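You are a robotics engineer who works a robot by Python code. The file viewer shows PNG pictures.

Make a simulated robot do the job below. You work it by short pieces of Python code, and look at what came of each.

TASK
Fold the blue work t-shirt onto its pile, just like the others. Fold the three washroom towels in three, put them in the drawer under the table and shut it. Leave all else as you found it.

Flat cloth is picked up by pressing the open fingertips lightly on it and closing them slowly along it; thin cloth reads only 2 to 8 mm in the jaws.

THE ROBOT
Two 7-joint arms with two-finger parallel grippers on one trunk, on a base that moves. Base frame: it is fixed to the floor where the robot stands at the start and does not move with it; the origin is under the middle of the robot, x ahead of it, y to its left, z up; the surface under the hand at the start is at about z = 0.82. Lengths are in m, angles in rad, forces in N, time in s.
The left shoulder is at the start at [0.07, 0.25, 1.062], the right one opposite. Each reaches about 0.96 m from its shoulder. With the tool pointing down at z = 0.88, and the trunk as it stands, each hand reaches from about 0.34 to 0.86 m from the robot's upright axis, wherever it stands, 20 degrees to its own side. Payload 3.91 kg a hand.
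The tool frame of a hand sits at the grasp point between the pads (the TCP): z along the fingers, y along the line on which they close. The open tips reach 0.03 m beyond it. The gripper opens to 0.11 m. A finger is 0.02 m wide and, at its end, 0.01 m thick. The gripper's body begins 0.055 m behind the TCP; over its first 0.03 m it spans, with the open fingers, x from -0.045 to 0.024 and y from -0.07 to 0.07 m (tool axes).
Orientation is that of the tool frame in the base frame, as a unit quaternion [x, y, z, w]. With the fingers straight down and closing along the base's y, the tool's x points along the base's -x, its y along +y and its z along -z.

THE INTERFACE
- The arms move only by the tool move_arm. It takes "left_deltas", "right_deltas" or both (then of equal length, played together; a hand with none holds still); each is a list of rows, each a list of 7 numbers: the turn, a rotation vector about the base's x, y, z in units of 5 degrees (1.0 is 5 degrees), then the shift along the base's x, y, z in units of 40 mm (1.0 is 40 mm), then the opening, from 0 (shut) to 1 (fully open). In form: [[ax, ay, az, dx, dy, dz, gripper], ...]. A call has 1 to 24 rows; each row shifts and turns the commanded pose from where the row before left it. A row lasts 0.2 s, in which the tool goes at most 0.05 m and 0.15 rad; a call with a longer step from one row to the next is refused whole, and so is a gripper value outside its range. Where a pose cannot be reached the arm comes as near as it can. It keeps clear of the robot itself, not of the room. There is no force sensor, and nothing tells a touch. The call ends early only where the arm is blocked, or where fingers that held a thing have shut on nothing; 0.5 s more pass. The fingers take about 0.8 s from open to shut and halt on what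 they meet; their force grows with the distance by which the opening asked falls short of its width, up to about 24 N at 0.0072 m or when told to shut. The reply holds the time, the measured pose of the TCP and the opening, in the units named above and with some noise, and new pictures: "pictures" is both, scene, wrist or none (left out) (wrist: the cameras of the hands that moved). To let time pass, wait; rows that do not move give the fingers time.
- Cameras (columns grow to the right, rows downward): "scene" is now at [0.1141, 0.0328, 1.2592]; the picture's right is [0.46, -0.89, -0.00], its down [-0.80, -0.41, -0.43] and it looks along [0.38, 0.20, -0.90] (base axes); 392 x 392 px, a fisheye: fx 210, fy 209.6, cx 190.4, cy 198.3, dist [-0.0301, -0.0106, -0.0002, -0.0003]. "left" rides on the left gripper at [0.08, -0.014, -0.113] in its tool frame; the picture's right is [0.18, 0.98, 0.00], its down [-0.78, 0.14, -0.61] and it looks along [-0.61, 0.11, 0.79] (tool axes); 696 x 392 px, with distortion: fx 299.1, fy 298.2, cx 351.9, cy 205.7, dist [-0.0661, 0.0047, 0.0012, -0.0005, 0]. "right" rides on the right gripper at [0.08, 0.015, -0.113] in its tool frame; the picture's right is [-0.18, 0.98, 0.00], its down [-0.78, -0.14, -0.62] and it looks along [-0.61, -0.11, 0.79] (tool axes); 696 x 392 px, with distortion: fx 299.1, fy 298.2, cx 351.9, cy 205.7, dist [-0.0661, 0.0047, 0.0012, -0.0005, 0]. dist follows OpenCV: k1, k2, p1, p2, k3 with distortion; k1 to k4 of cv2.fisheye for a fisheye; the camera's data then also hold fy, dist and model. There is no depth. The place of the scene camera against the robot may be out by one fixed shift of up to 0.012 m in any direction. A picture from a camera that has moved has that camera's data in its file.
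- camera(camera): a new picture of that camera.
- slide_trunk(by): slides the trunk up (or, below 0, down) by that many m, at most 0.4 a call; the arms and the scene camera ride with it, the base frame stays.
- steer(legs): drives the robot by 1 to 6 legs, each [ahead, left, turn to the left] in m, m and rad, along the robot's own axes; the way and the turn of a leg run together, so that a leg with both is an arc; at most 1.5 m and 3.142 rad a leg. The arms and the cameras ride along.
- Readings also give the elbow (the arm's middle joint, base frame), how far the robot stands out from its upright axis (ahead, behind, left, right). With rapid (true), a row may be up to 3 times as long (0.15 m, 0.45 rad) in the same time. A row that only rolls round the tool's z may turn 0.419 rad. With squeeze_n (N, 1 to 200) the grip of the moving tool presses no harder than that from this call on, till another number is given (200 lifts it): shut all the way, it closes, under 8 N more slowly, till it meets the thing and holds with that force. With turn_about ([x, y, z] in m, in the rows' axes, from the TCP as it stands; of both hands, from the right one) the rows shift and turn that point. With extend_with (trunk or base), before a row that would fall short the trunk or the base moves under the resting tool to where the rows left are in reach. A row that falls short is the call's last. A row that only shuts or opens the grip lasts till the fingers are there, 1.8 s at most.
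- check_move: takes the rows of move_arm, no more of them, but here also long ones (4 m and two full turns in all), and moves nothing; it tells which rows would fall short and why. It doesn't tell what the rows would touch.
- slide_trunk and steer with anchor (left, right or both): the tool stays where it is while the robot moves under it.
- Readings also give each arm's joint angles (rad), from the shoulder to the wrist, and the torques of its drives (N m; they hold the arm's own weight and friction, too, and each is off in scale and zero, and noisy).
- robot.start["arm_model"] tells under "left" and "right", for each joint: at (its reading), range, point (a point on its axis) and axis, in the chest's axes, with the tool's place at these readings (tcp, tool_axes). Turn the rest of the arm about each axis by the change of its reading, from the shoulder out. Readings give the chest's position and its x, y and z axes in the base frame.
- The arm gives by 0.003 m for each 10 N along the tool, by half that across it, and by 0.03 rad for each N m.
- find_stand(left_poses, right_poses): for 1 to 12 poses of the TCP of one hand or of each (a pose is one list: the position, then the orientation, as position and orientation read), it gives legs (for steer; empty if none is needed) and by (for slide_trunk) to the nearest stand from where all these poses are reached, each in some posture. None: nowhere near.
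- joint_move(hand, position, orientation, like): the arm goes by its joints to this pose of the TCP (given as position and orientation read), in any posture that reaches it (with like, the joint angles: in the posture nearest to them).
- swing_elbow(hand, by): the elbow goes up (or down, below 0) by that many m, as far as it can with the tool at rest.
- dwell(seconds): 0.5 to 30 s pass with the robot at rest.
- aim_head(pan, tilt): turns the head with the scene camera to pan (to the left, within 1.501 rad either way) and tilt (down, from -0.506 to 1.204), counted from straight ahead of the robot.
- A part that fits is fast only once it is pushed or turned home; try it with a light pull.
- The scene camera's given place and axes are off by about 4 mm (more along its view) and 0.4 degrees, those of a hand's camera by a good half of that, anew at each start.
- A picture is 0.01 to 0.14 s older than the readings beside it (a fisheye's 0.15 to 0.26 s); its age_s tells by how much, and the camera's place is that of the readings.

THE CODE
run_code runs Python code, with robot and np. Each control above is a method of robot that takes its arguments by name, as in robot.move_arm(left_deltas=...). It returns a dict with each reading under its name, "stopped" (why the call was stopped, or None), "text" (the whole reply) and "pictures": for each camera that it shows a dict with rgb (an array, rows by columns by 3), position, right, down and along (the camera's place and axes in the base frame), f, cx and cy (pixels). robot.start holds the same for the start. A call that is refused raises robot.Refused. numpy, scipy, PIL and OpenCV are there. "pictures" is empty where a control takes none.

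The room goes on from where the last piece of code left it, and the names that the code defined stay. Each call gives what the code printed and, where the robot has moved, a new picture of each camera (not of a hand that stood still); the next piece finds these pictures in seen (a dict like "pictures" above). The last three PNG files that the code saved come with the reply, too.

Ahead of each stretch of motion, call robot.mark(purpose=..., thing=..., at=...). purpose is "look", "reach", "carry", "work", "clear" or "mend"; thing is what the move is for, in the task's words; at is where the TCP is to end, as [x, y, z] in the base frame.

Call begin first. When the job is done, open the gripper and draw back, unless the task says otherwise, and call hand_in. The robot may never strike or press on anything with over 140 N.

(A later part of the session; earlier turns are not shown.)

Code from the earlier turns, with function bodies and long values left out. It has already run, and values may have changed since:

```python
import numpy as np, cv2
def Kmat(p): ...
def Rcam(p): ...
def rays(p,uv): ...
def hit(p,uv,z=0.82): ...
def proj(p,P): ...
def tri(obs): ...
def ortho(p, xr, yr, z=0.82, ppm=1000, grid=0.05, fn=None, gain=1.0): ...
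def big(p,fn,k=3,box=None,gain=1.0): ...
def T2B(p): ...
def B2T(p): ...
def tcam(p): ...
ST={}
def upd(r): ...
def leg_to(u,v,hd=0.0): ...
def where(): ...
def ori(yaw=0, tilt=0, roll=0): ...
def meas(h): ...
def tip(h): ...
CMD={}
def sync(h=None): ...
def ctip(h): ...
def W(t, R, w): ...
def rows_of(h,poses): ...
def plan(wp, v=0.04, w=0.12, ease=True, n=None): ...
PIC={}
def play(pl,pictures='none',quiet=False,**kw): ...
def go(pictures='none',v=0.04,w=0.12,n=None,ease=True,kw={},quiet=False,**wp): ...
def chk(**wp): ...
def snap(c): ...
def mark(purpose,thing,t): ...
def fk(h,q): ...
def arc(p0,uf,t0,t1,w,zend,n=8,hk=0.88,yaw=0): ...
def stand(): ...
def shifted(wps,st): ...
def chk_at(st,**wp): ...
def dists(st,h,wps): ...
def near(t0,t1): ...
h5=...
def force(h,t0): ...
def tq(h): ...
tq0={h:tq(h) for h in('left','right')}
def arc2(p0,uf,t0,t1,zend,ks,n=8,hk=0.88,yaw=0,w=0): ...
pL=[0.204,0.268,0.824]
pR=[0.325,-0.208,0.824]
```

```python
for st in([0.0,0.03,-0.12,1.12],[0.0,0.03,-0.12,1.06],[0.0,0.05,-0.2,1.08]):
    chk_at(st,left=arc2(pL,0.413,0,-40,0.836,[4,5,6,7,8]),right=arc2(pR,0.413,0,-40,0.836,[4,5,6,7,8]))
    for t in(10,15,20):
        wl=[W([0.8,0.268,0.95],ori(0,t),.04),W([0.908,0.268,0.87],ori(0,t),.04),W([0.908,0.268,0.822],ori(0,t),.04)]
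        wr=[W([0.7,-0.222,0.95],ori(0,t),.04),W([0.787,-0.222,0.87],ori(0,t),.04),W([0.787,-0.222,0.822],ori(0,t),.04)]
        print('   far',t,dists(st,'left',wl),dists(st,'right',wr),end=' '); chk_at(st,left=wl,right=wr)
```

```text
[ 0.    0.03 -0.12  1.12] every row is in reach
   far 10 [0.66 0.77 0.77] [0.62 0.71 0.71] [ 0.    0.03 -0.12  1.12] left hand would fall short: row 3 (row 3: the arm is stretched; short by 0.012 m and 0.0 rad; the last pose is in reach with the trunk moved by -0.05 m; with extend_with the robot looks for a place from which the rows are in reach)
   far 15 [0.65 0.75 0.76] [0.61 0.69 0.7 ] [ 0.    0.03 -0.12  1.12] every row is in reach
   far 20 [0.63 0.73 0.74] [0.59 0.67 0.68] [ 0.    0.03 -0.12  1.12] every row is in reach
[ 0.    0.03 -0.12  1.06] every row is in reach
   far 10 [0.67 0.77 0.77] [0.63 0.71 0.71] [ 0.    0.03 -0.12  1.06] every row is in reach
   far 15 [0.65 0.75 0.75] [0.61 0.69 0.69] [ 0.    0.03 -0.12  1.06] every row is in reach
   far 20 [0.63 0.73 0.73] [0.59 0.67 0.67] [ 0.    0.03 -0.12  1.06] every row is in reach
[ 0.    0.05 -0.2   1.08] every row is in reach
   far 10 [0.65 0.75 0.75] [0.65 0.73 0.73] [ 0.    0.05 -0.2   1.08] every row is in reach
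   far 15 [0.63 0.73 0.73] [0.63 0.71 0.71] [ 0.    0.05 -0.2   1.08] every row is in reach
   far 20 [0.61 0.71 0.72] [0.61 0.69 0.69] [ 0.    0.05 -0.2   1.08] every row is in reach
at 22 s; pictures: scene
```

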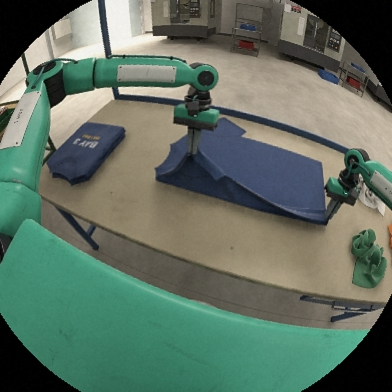

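```python
mark('work','blue work t-shirt',[0.413,0.268,1.04])
r=upd(robot.steer(legs=[leg_to(0.0,0.05,-0.22)],anchor='both')); where(); sync()
mark('work','blue work t-shirt',[0.64,0.268,0.86])
wl=arc2(pL,0.413,10,-40,0.836,[5,6,7,8]); wr=arc2(pR,0.413,10,-40,0.836,[5,6,7,8])
c=chk(left=wl,right=wr)
if 'every row' in c['text']:
    r=go(left=wl,right=wr,v=0.025,pictures='both')
    ortho(PIC['scene'],(0.25,1.0),(-0.4,0.6),z=0.83,ppm=1100,fn='a.png',gain=1.3)
```

```text
base T [0.001 0.048] -0.213 chest z 1.2115 t 25.9
left [0.4157 0.2707 1.044 ] w 0.0034 z [-0.26 -0.   -0.97] y [-0.  1. -0.] q [ 2.    1.25 -1.99  2.33  1.9  -1.55  1.24] elb [0.33 0.62 1.26]
right [ 0.419  -0.2051  0.9377] w 0.0064 z [-0.26 -0.   -0.97] y [-0.01  1.    0.  ] q [ 1.54  0.7  -1.78  1.96 -1.45  1.5  -2.11] elb [ 0.27 -0.51  1.2 ]
every row is in reach
left tip [0.6214 0.2681 0.8386] err mm [-0.5  0.1  2.5] w 0.0034
right tip [ 0.5008 -0.208   0.8363] err mm [-0.3 -0.1  0.3] w 0.0064
at 30 s; pictures: scene, right, left, a.png
```

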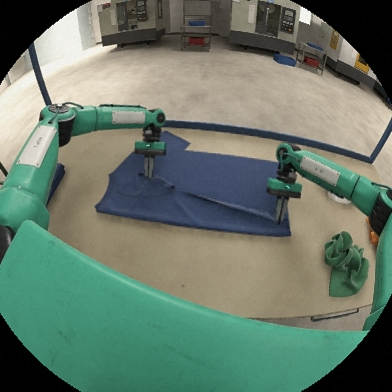

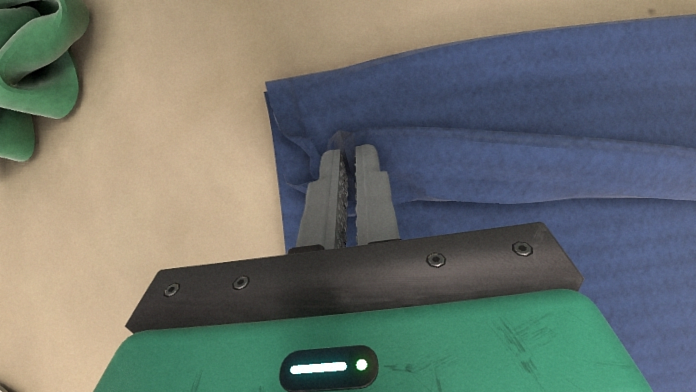

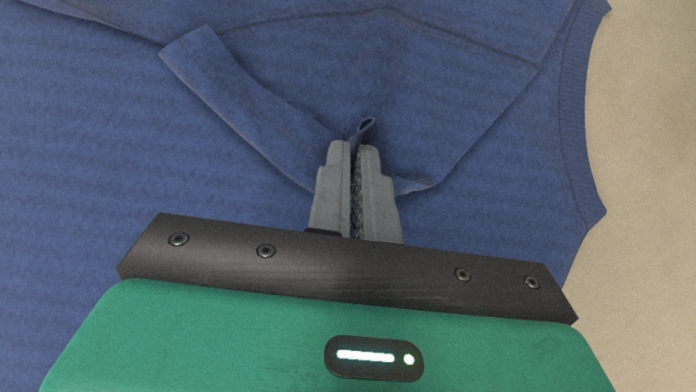

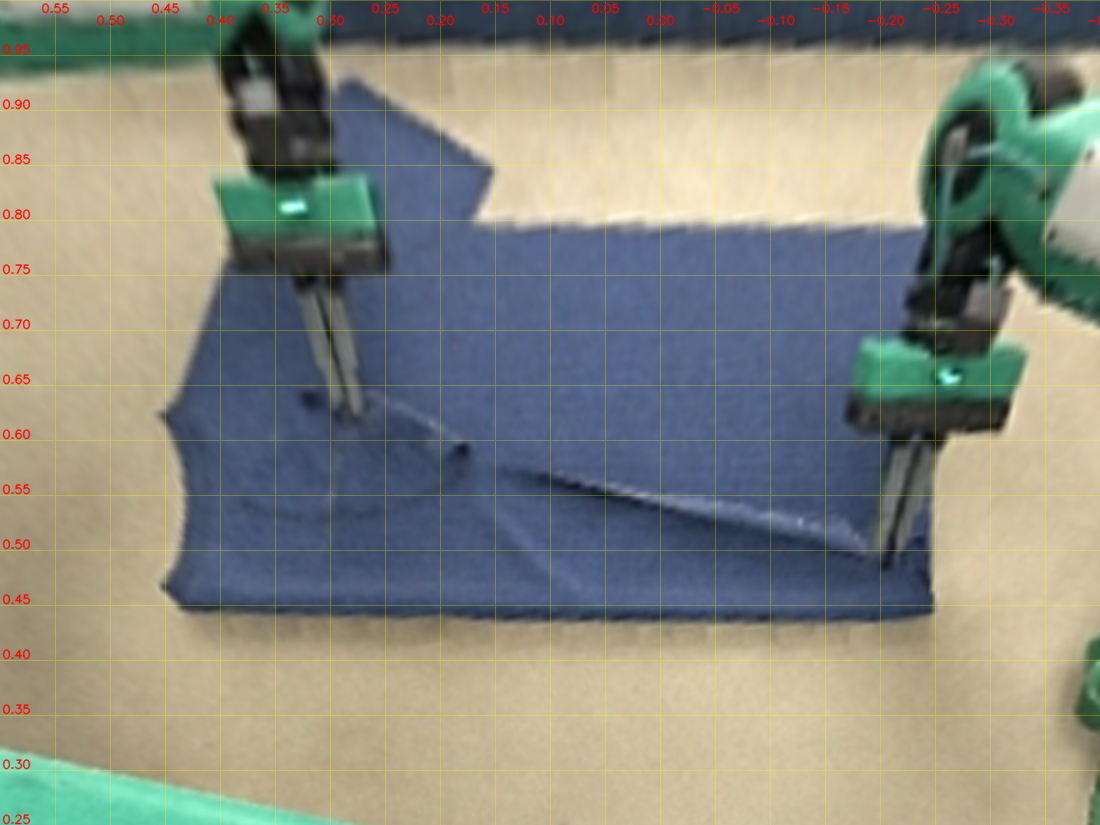

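```python
ortho(PIC['left'],(0.45,0.75),(0.05,0.55),z=0.826,ppm=2000,grid=0.02,fn='a.png',gain=1.4)
ortho(PIC['right'],(0.36,0.62),(-0.35,0.1),z=0.828,ppm=2000,grid=0.02,fn='b.png',gain=1.4)
big(PIC['right'],'c.png',4,box=(240,40,540,270),gain=1.5)
```

```text
at 30 s; pictures: a.png, b.png, c.png
```

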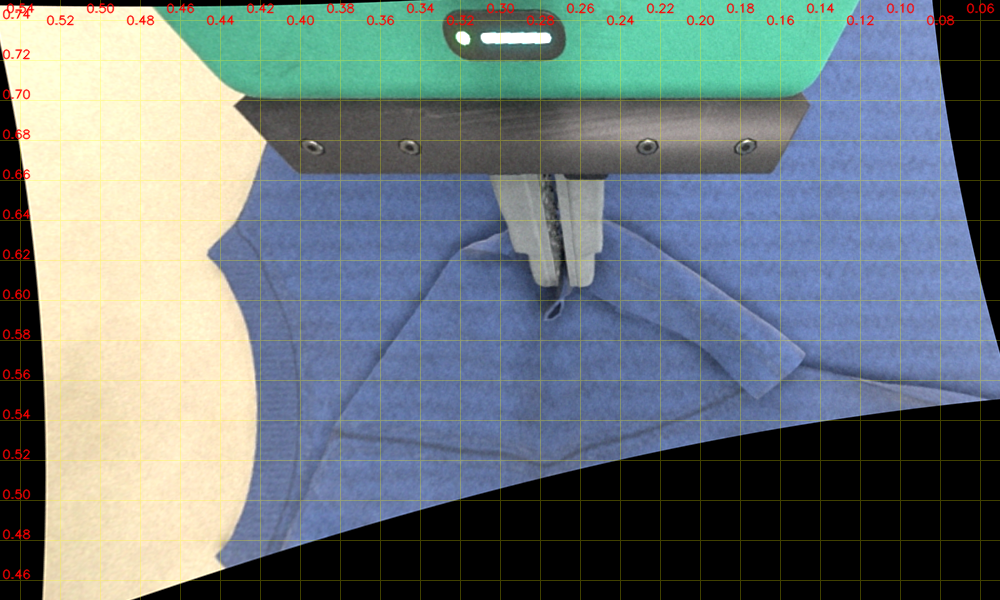

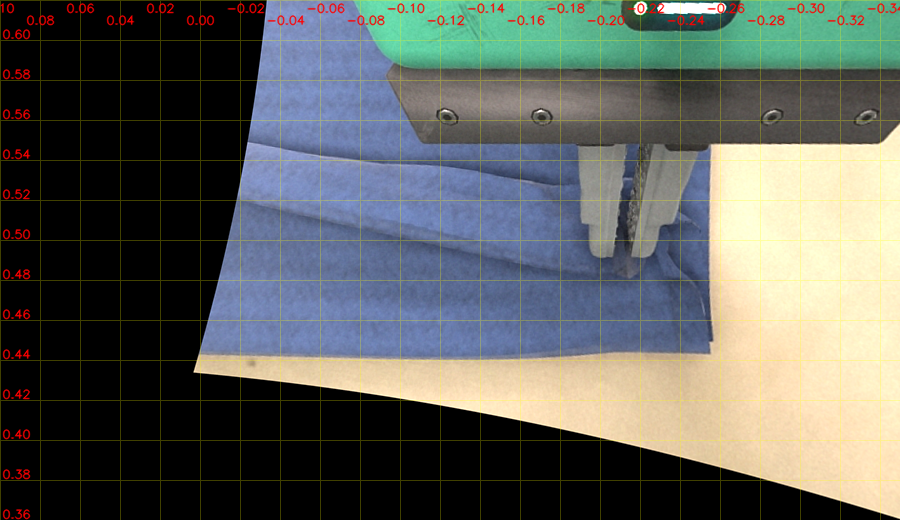

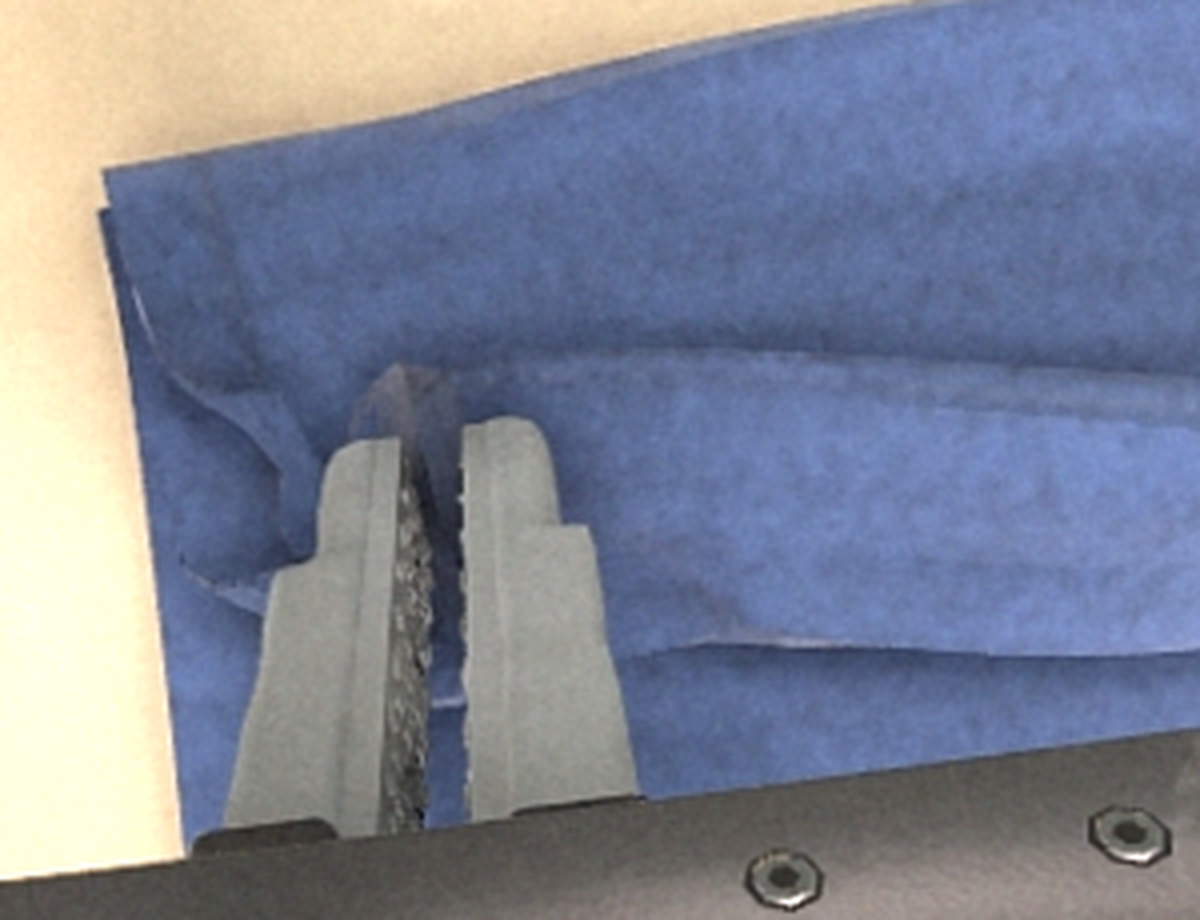

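```python
def back(tl,tr):
    wl=[W([0.56,0.268,0.92],ori(0,-38),0),W([0.47,0.268,0.995],ori(0,-35),0),W([0.40,0.268,1.012],ori(0,-35),0),W([0.47,0.268,0.975],ori(0,(-35+tl)/2),0),W([0.54,0.268,0.91],ori(0,tl),0)]
    wr=[W([0.475,-0.208,0.865],ori(0,-38),0),W([0.43,-0.208,0.90],ori(0,-35),0),W([0.39,-0.208,0.903],ori(0,-35),0),W([0.42,-0.208,0.895],ori(0,(-35+tr)/2),0),W([0.445,-0.208,0.88],ori(0,tr),0)]
    return wl,wr
for t in(-50,-60,-70,-80):
    wl,wr=back(t,t); print(t); chk(left=wl); chk(right=wr)
where()
```

```text
-50
every row is in reach
every row is in reach
-60
every row is in reach
every row is in reach
-70
every row is in reach
every row is in reach
-80
left hand would fall short: row 5 (row 5: joint 3, 6 at its end (1 is at the shoulder); short by 0.015 m and 0.052 rad; no clear posture reaches the last pose from here; it does with the base 0.1 m ahead and 0.0 to the left; it does with the tool turned by [-0.052, -0.017, 0.262] rad about the base axes; with extend_with the robot looks for a place from which the rows are in reach)
right hand would fall short: row 5 (row 5: joint 3, 6 at its end (1 is at the shoulder); short by 0.009 m and 0.087 rad; no clear posture reaches the last pose from here; it does with the base 0.1 m ahead and 0.0 to the left; it does with the tool turned by [0.07, -0.175, -0.175] rad about the base axes; with extend_with the robot looks for a place from which the rows are in reach)
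base T [0.    0.048] -0.213 chest z 1.2127 t 29.7
left [0.6408 0.2681 0.8615] w 0.0034 z [-0.65 -0.   -0.76] y [-0.  1.  0.] q [ 1.5   0.68 -2.05  1.12  2.14 -1.67  0.54] elb [0.48 0.44 1.18]
right [ 0.52   -0.2081  0.8593] w 0.0064 z [-0.64  0.   -0.77] y [0. 1. 0.] q [ 1.38  0.36 -1.8   1.2  -1.22  1.78 -2.5 ] elb [ 0.35 -0.41  1.13]
at 30 s; pictures: scene
```

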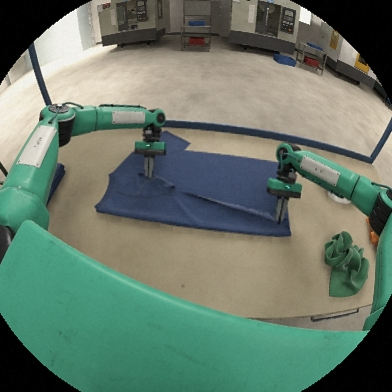

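```python
wl,wr=back(-70,-70)
mark('mend','blue work t-shirt',[0.43,0.268,1.03])
r=go(left=wl[:3],right=wr[:3],v=0.03,pictures='both')
ortho(PIC['scene'],(0.25,1.0),(-0.4,0.6),z=0.826,ppm=1100,fn='a.png',gain=1.3)
ortho(PIC['left'],(0.25,0.7),(-0.2,0.55),z=0.826,ppm=1400,grid=0.02,fn='b.png',gain=1.4)
ortho(PIC['right'],(0.28,0.62),(-0.35,0.2),z=0.826,ppm=1800,grid=0.02,fn='c.png',gain=1.4)
```

```text
left tip [0.3999 0.2662 1.0119] err mm [-0.1 -1.8 -0.1] w 0.0034
right tip [ 0.3895 -0.2091  0.9024] err mm [-0.5 -1.2 -0.6] w 0.0064
at 34 s; pictures: scene, right, left, a.png, b.png, c.png
```

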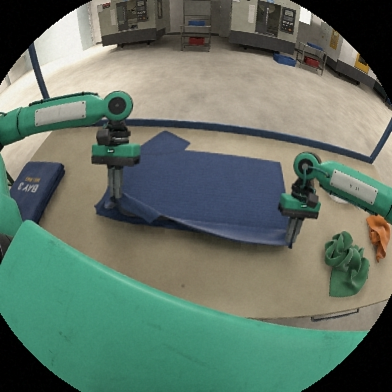

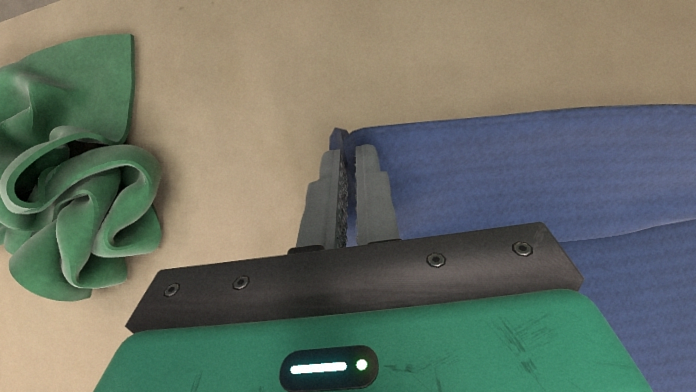

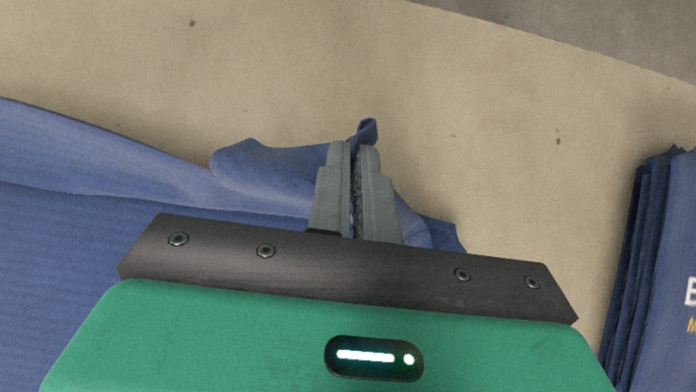

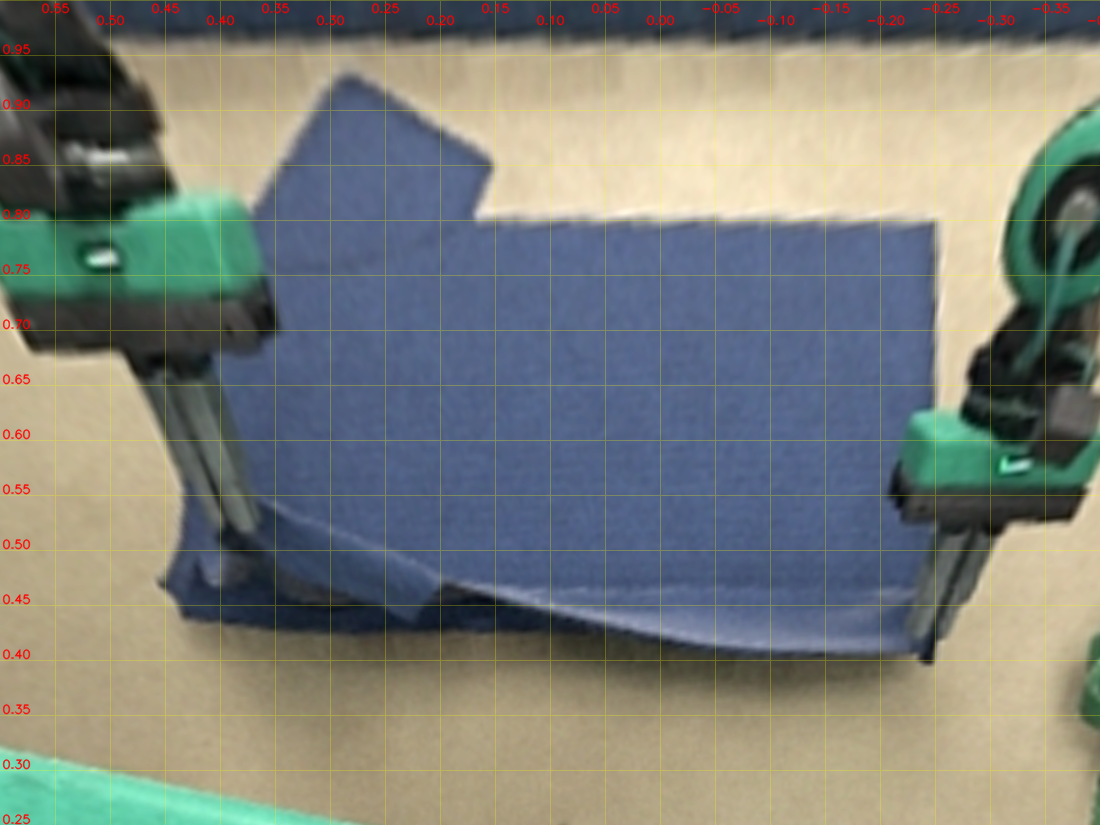

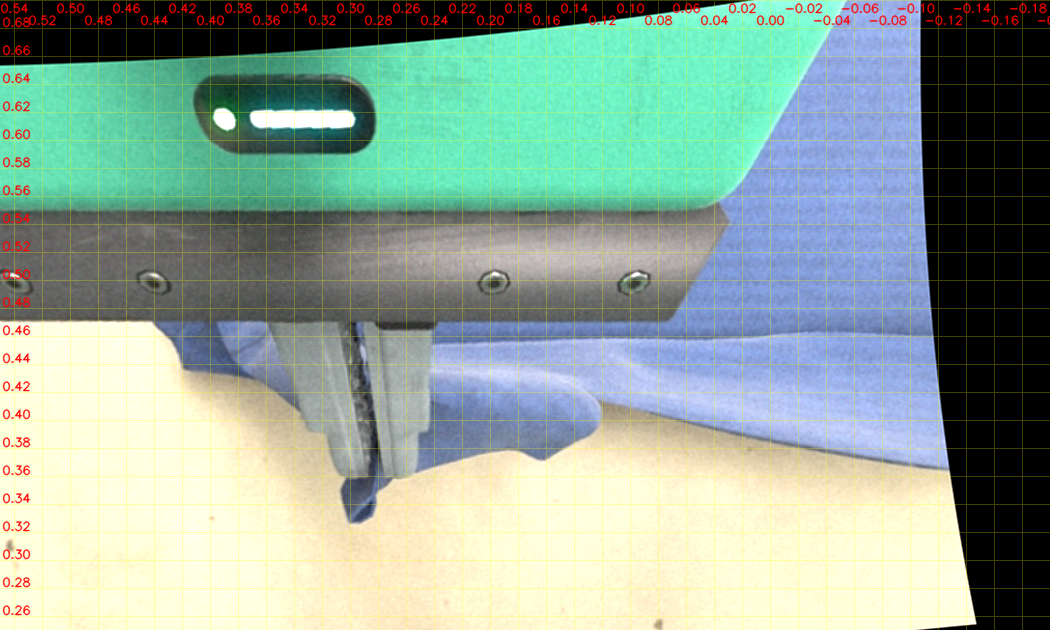

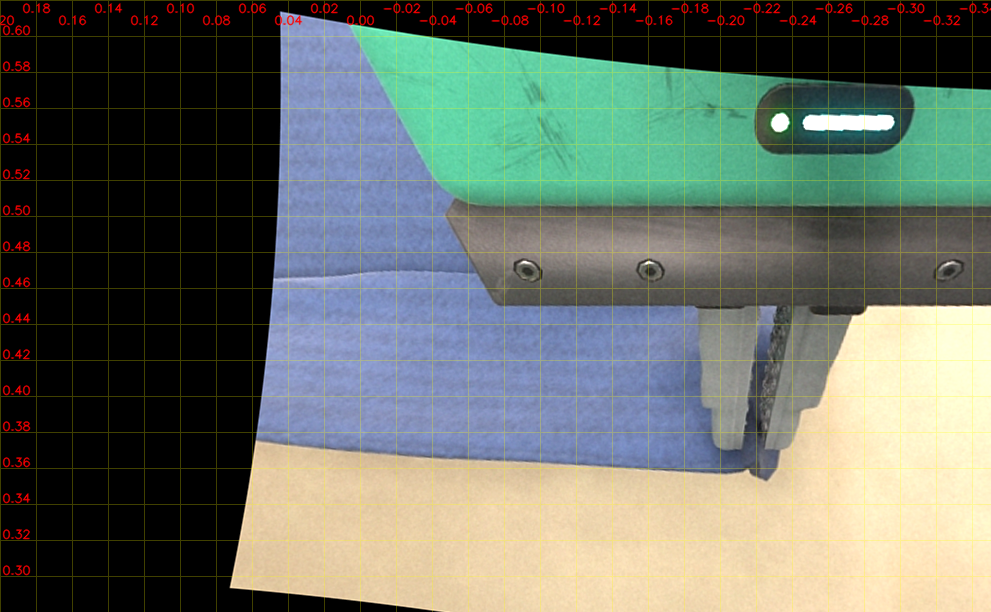

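```python
mark('mend','blue work t-shirt',[0.29,0.268,0.98])
r=go(left=[W([0.33,0.268,0.995],ori(0,-35),0),W([0.275,0.268,0.955],ori(0,-35),0)],right=[W([0.355,-0.208,0.88],ori(0,-35),0),W([0.328,-0.208,0.855],ori(0,-35),0)],v=0.03,pictures='both')
ortho(PIC['scene'],(0.15,1.0),(-0.4,0.6),z=0.826,ppm=1100,fn='a.png',gain=1.3)
```

```text
left tip [0.275  0.2665 0.9555] err mm [-0.1 -1.5  0.5] w 0.0034
right tip [ 0.3278 -0.2095  0.8544] err mm [-0.2 -1.6 -0.6] w 0.0064
at 37 s; pictures: scene, right, left, a.png
```

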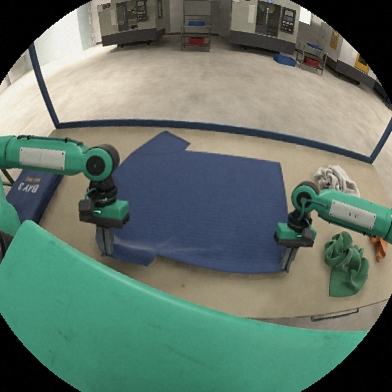

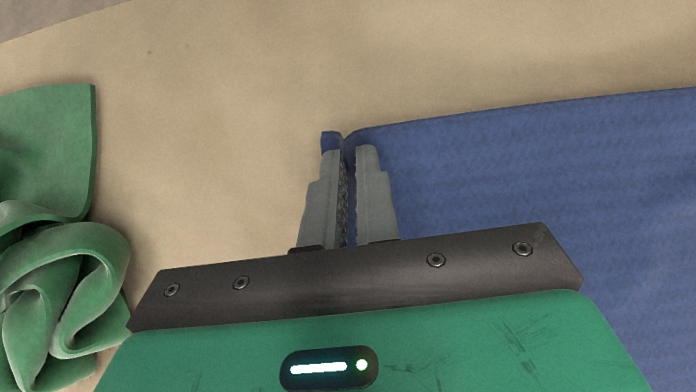

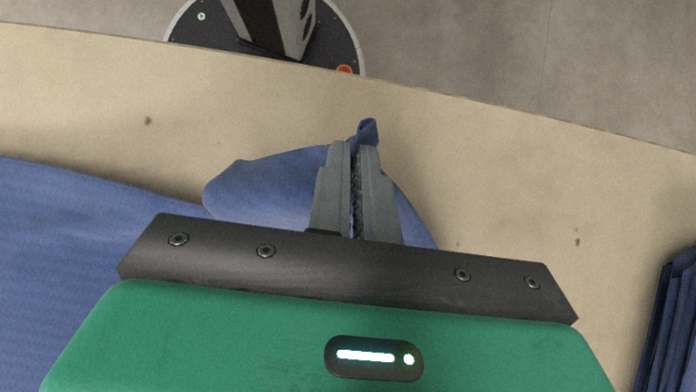

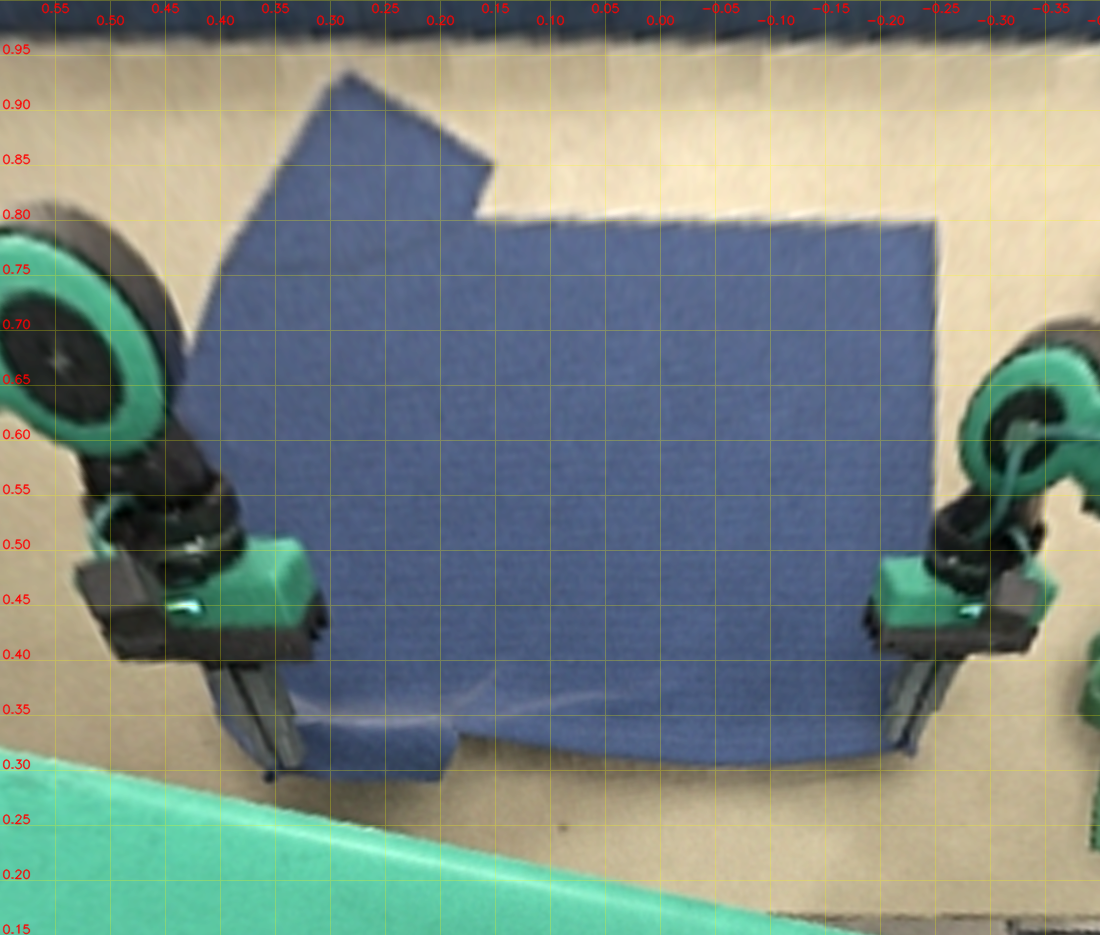

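```python
mark('work','blue work t-shirt',[0.56,0.268,0.905])
wl=[W([0.35,0.268,0.985],ori(0,-42),0),W([0.41,0.268,0.992],ori(0,-50),0),W([0.475,0.268,0.95],ori(0,-60),0),W([0.53,0.268,0.895],ori(0,-70),0)]
wr=[W([0.37,-0.21,0.872],ori(0,-42),0),W([0.402,-0.21,0.880],ori(0,-50),0),W([0.422,-0.21,0.877],ori(0,-60),0),W([0.44,-0.21,0.87],ori(0,-70),0)]
c=chk(left=wl,right=wr)
if 'every row' in c['text']:
    r=go(left=wl,right=wr,v=0.03,pictures='both')
    ortho(PIC['scene'],(0.15,1.0),(-0.4,0.6),z=0.826,ppm=1100,fn='a.png',gain=1.3)
    ortho(PIC['left'],(0.25,0.6),(-0.1,0.55),z=0.828,ppm=1500,grid=0.02,fn='b.png',gain=1.4)
    ortho(PIC['right'],(0.25,0.55),(-0.35,0.2),z=0.828,ppm=1800,grid=0.02,fn='c.png',gain=1.4)
```

```text
every row is in reach
left tip [0.53   0.2665 0.8946] err mm [ 0.  -1.5 -0.5] w 0.0034
right tip [ 0.44   -0.2115  0.869 ] err mm [-0.  -1.6 -1. ] w 0.0064
at 40 s; pictures: scene, right, left, a.png, b.png, c.png
```

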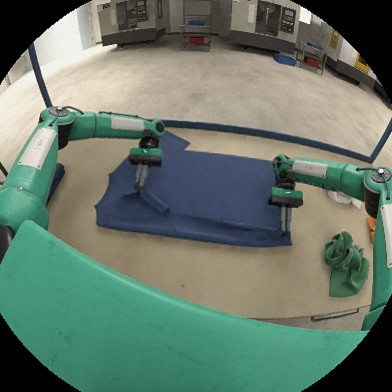

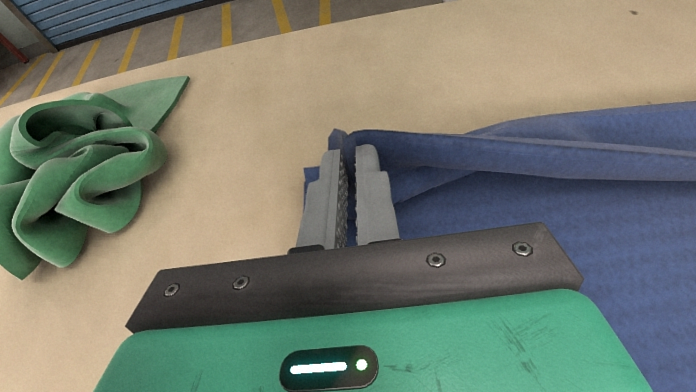

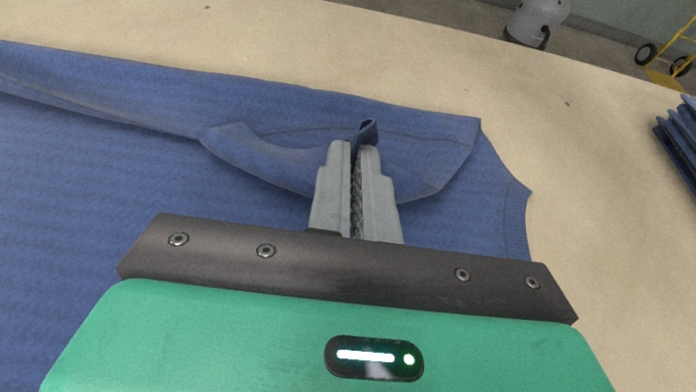

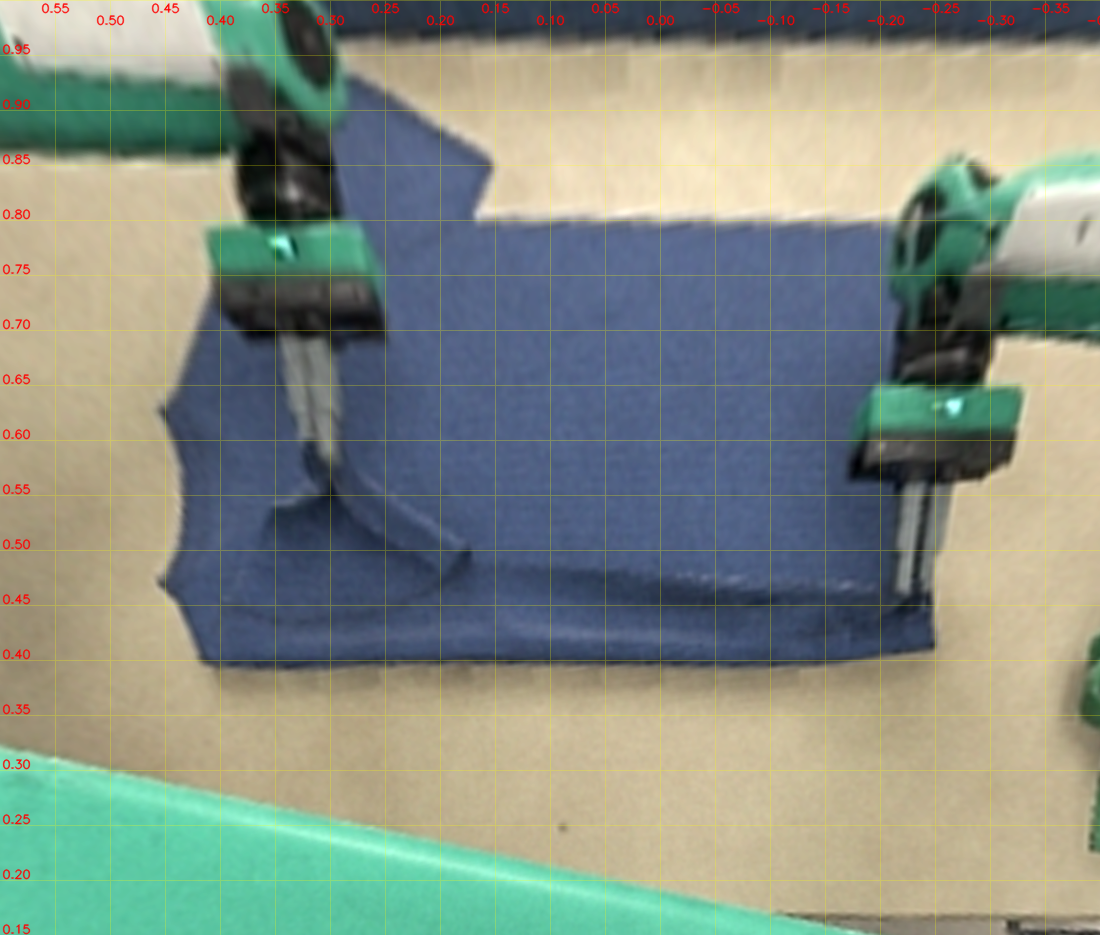

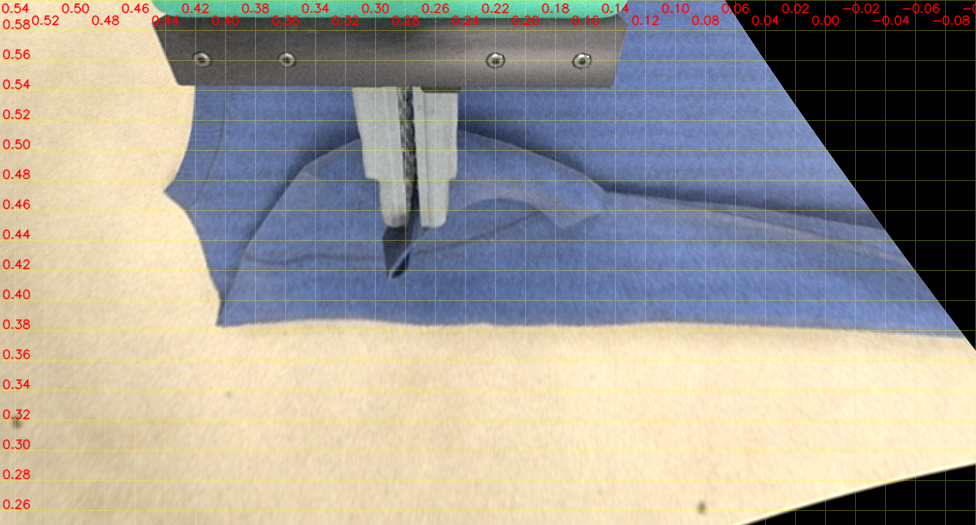

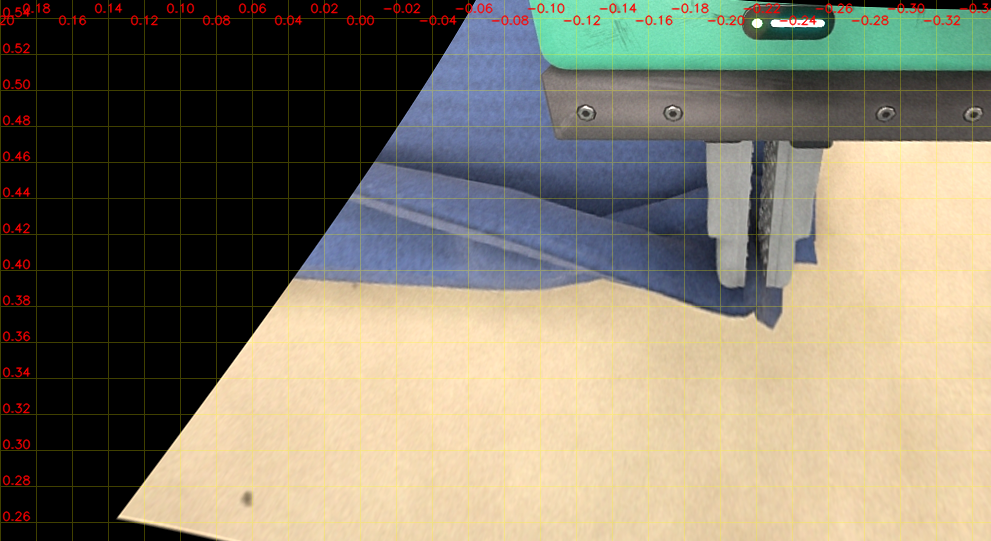

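```python
mark('clear','blue work t-shirt',[0.72,0.268,1.0])
pl={'left':[W([0.552,0.268,0.885],ori(0,-70),0),W([0.582,0.268,0.88],ori(0,-70),0.04),W([0.62,0.268,0.888],ori(0,-66),0.04)],
    'right':[W([0.443,-0.212,0.868],ori(0,-70),0),W([0.468,-0.212,0.866],ori(0,-70),0.04),W([0.505,-0.212,0.875],ori(0,-66),0.04)]}
sv={h:list(CMD[h]) for h in CMD}
for h in pl: CMD[h]=list(pl[h][-1])
p2=plan(dict(left=[W([0.74,0.268,1.0],ori(0,-15),0.036)],right=[W([0.66,-0.222,1.0],ori(0,-15),0.036)]))
CMD.update(sv)
r=play({h:pl[h]+p2[h] for h in pl},'both')
ortho(PIC['scene'],(0.3,1.0),(-0.35,0.55),z=0.826,ppm=1300,fn='a.png',gain=1.4)
```

```text
OFF {'left': array([-0.1421, -0.0014, -0.1385]), 'right': array([-0.1723,  0.0094, -0.1531])}
t: 41.2
left_position: [0.5233, 0.405, 0.8905]
left_orientation: [-0.101, 0.814, -0.069, -0.568]
left_grip_width: 0.0405
left_joint angles: [1.571, 0.45, -2.559, 0.92, 2.717, -2.0, 0.321]
left_joint torques: [25.95, 0.71, 4.04, -2.55, 0.15, -0.68, 0.01]
left_elbow: [0.407, 0.4741, 1.196]
left hand out of reach, approached as far as the arm can: row 2 (row 2: joint 3, 6 at its end (1 is at the shoulder); short by 0.005 m and 0.0 rad)
right_position: [0.5322, -0.0866, 0.8759]
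right_orientation: [-0.098, 0.813, -0.069, -0.57]
right_grip_width: 0.0405
right_joint angles: [1.543, 0.044, -2.56, 0.90
Traceback (most recent call last):
  File "code21", line 9, in <module>
    r=play({h:pl[h]+p2[h] for h in pl},'both')
RuntimeError: move ended short
at 42 s; pictures: scene, right, left
```

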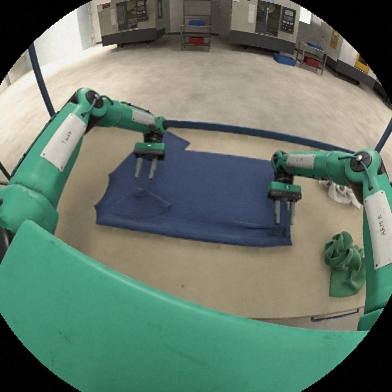

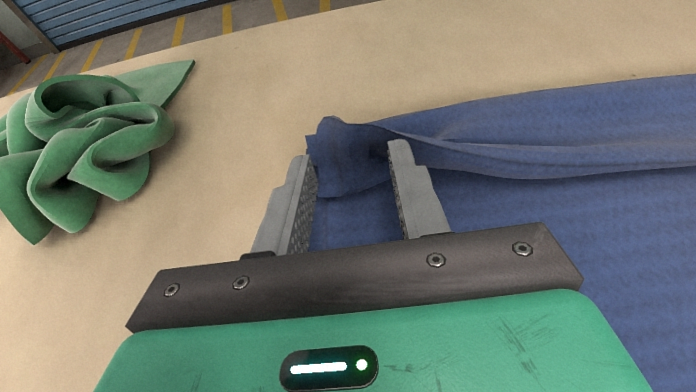

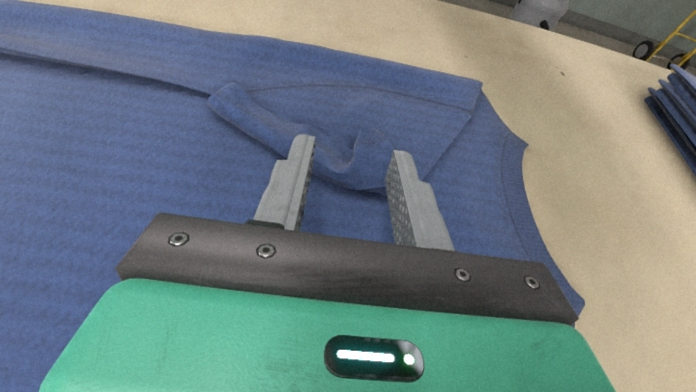

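```python
sync(); 
for c in('left','right','scene'): snap(c)
where()
big(PIC['left'],'a.png',3,box=(100,0,600,260),gain=1.4)
big(PIC['right'],'b.png',3,box=(250,40,696,260),gain=1.5)
ortho(PIC['scene'],(0.3,1.0),(-0.35,0.55),z=0.826,ppm=1300,fn='c.png',gain=1.5)
```

```text
base T [0.    0.048] -0.213 chest z 1.2116 t 41.2
left [0.6056 0.2666 0.8905] w 0.0405 z [-0.94 -0.   -0.35] y [-0.  1.  0.] q [ 1.57  0.45 -2.56  0.92  2.72 -2.    0.32] elb [0.51 0.36 1.2 ]
right [ 0.4955 -0.2126  0.8759] w 0.0405 z [-0.94  0.   -0.34] y [ 0.  1. -0.] q [ 1.54  0.04 -2.56  0.91 -0.46  2.   -2.84] elb [ 0.4  -0.3   1.18]
at 42 s; pictures: a.png, b.png, c.png
```

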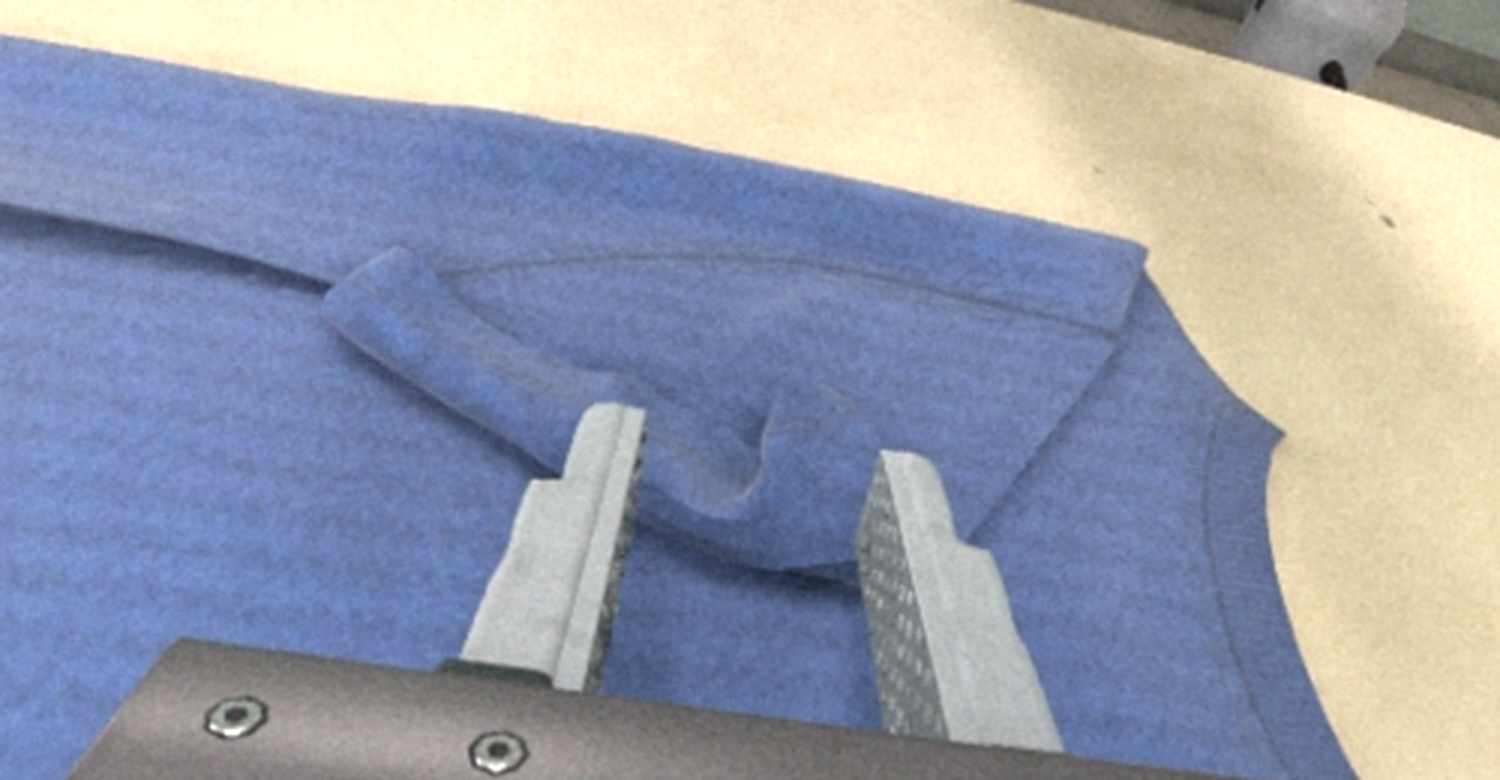

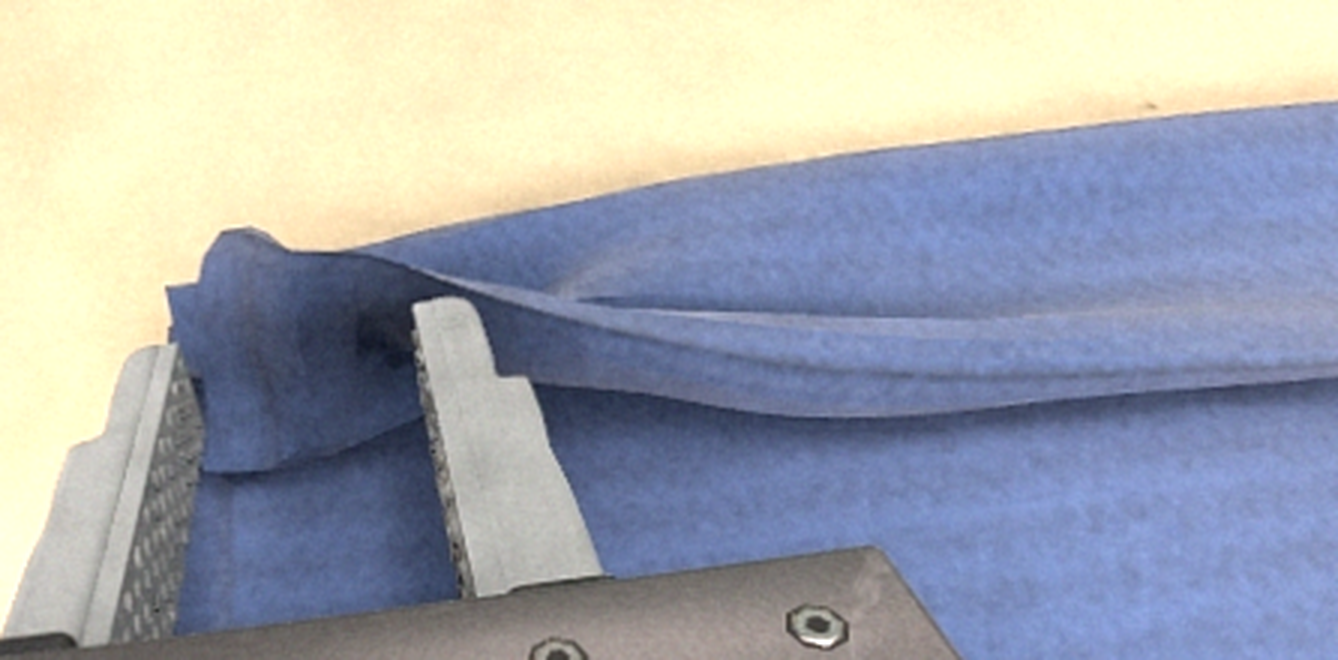

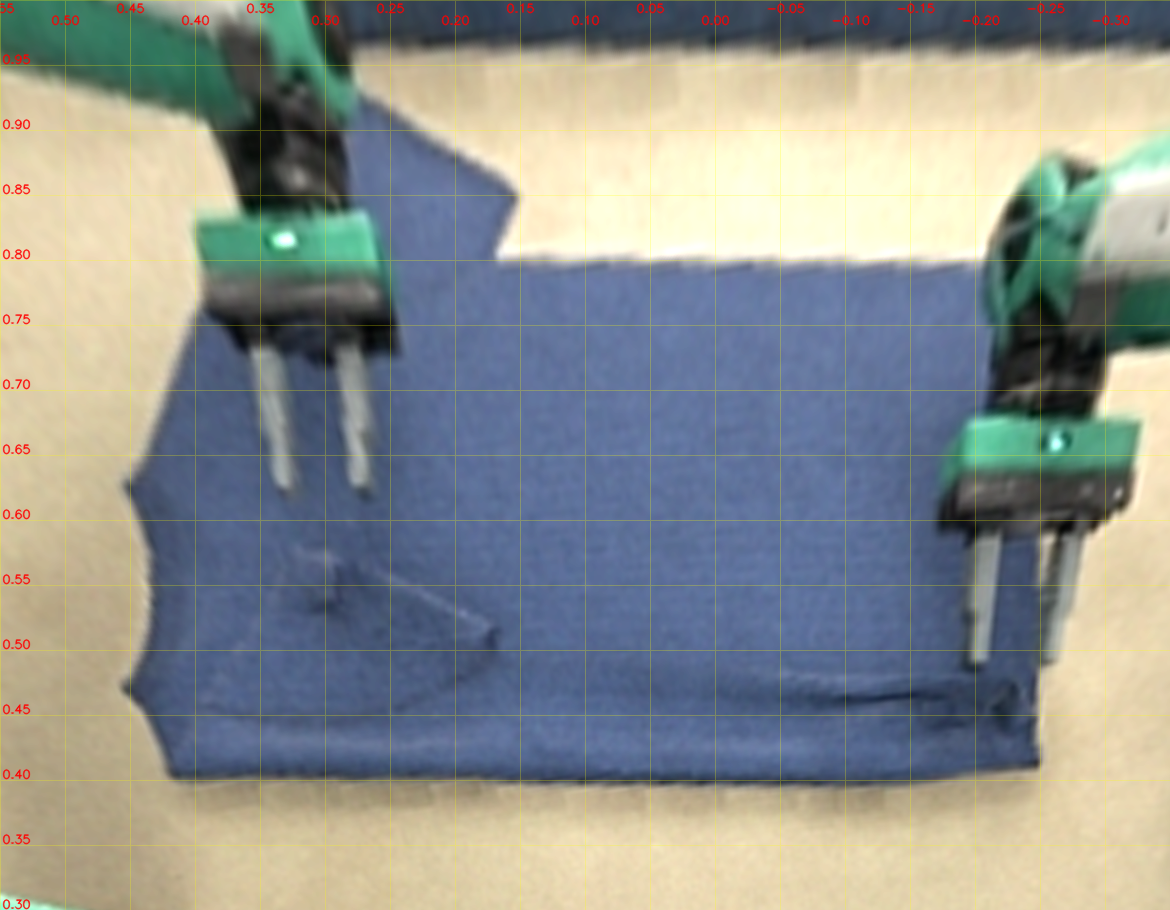

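```python
mark('work','blue work t-shirt',[0.63,0.245,0.865])
wl=[W([0.53,0.245,0.895],ori(0,-50),0.06),W([0.485,0.24,0.875],ori(0,-30),0.065),W([0.485,0.24,0.842],ori(0,-20),0.065),W([0.54,0.24,0.835],ori(0,-15),0.065),W([0.62,0.235,0.834],ori(0,-10),0.065),W([0.69,0.25,0.90],ori(0,-5),0.05),W([0.75,0.265,1.0],ori(0,5),0.036)]
wr=[W([0.45,-0.205,0.892],ori(0,-50),0.05),W([0.41,-0.205,0.88],ori(0,-30),0.05),W([0.412,-0.205,0.846],ori(0,-20),0.05),W([0.46,-0.205,0.838],ori(0,-15),0.05),W([0.525,-0.205,0.833],ori(0,-10),0.05),W([0.59,-0.21,0.90],ori(0,-5),0.045),W([0.66,-0.22,1.0],ori(0,5),0.036)]
c=chk(left=wl,right=wr)
if 'every row' in c['text']:
    r=go(left=wl,right=wr,v=0.028,pictures='both')
    ortho(PIC['scene'],(0.3,1.0),(-0.35,0.55),z=0.826,ppm=1300,fn='c.png',gain=1.5)
```

```text
every row is in reach
left tip [0.7502 0.2647 1.0003] err mm [ 0.3 -0.4  0.3] w 0.0363
right tip [ 0.661  -0.2206  0.9995] err mm [ 1.1 -0.5 -0.5] w 0.0364
at 47 s; pictures: scene, right, left, c.png
```

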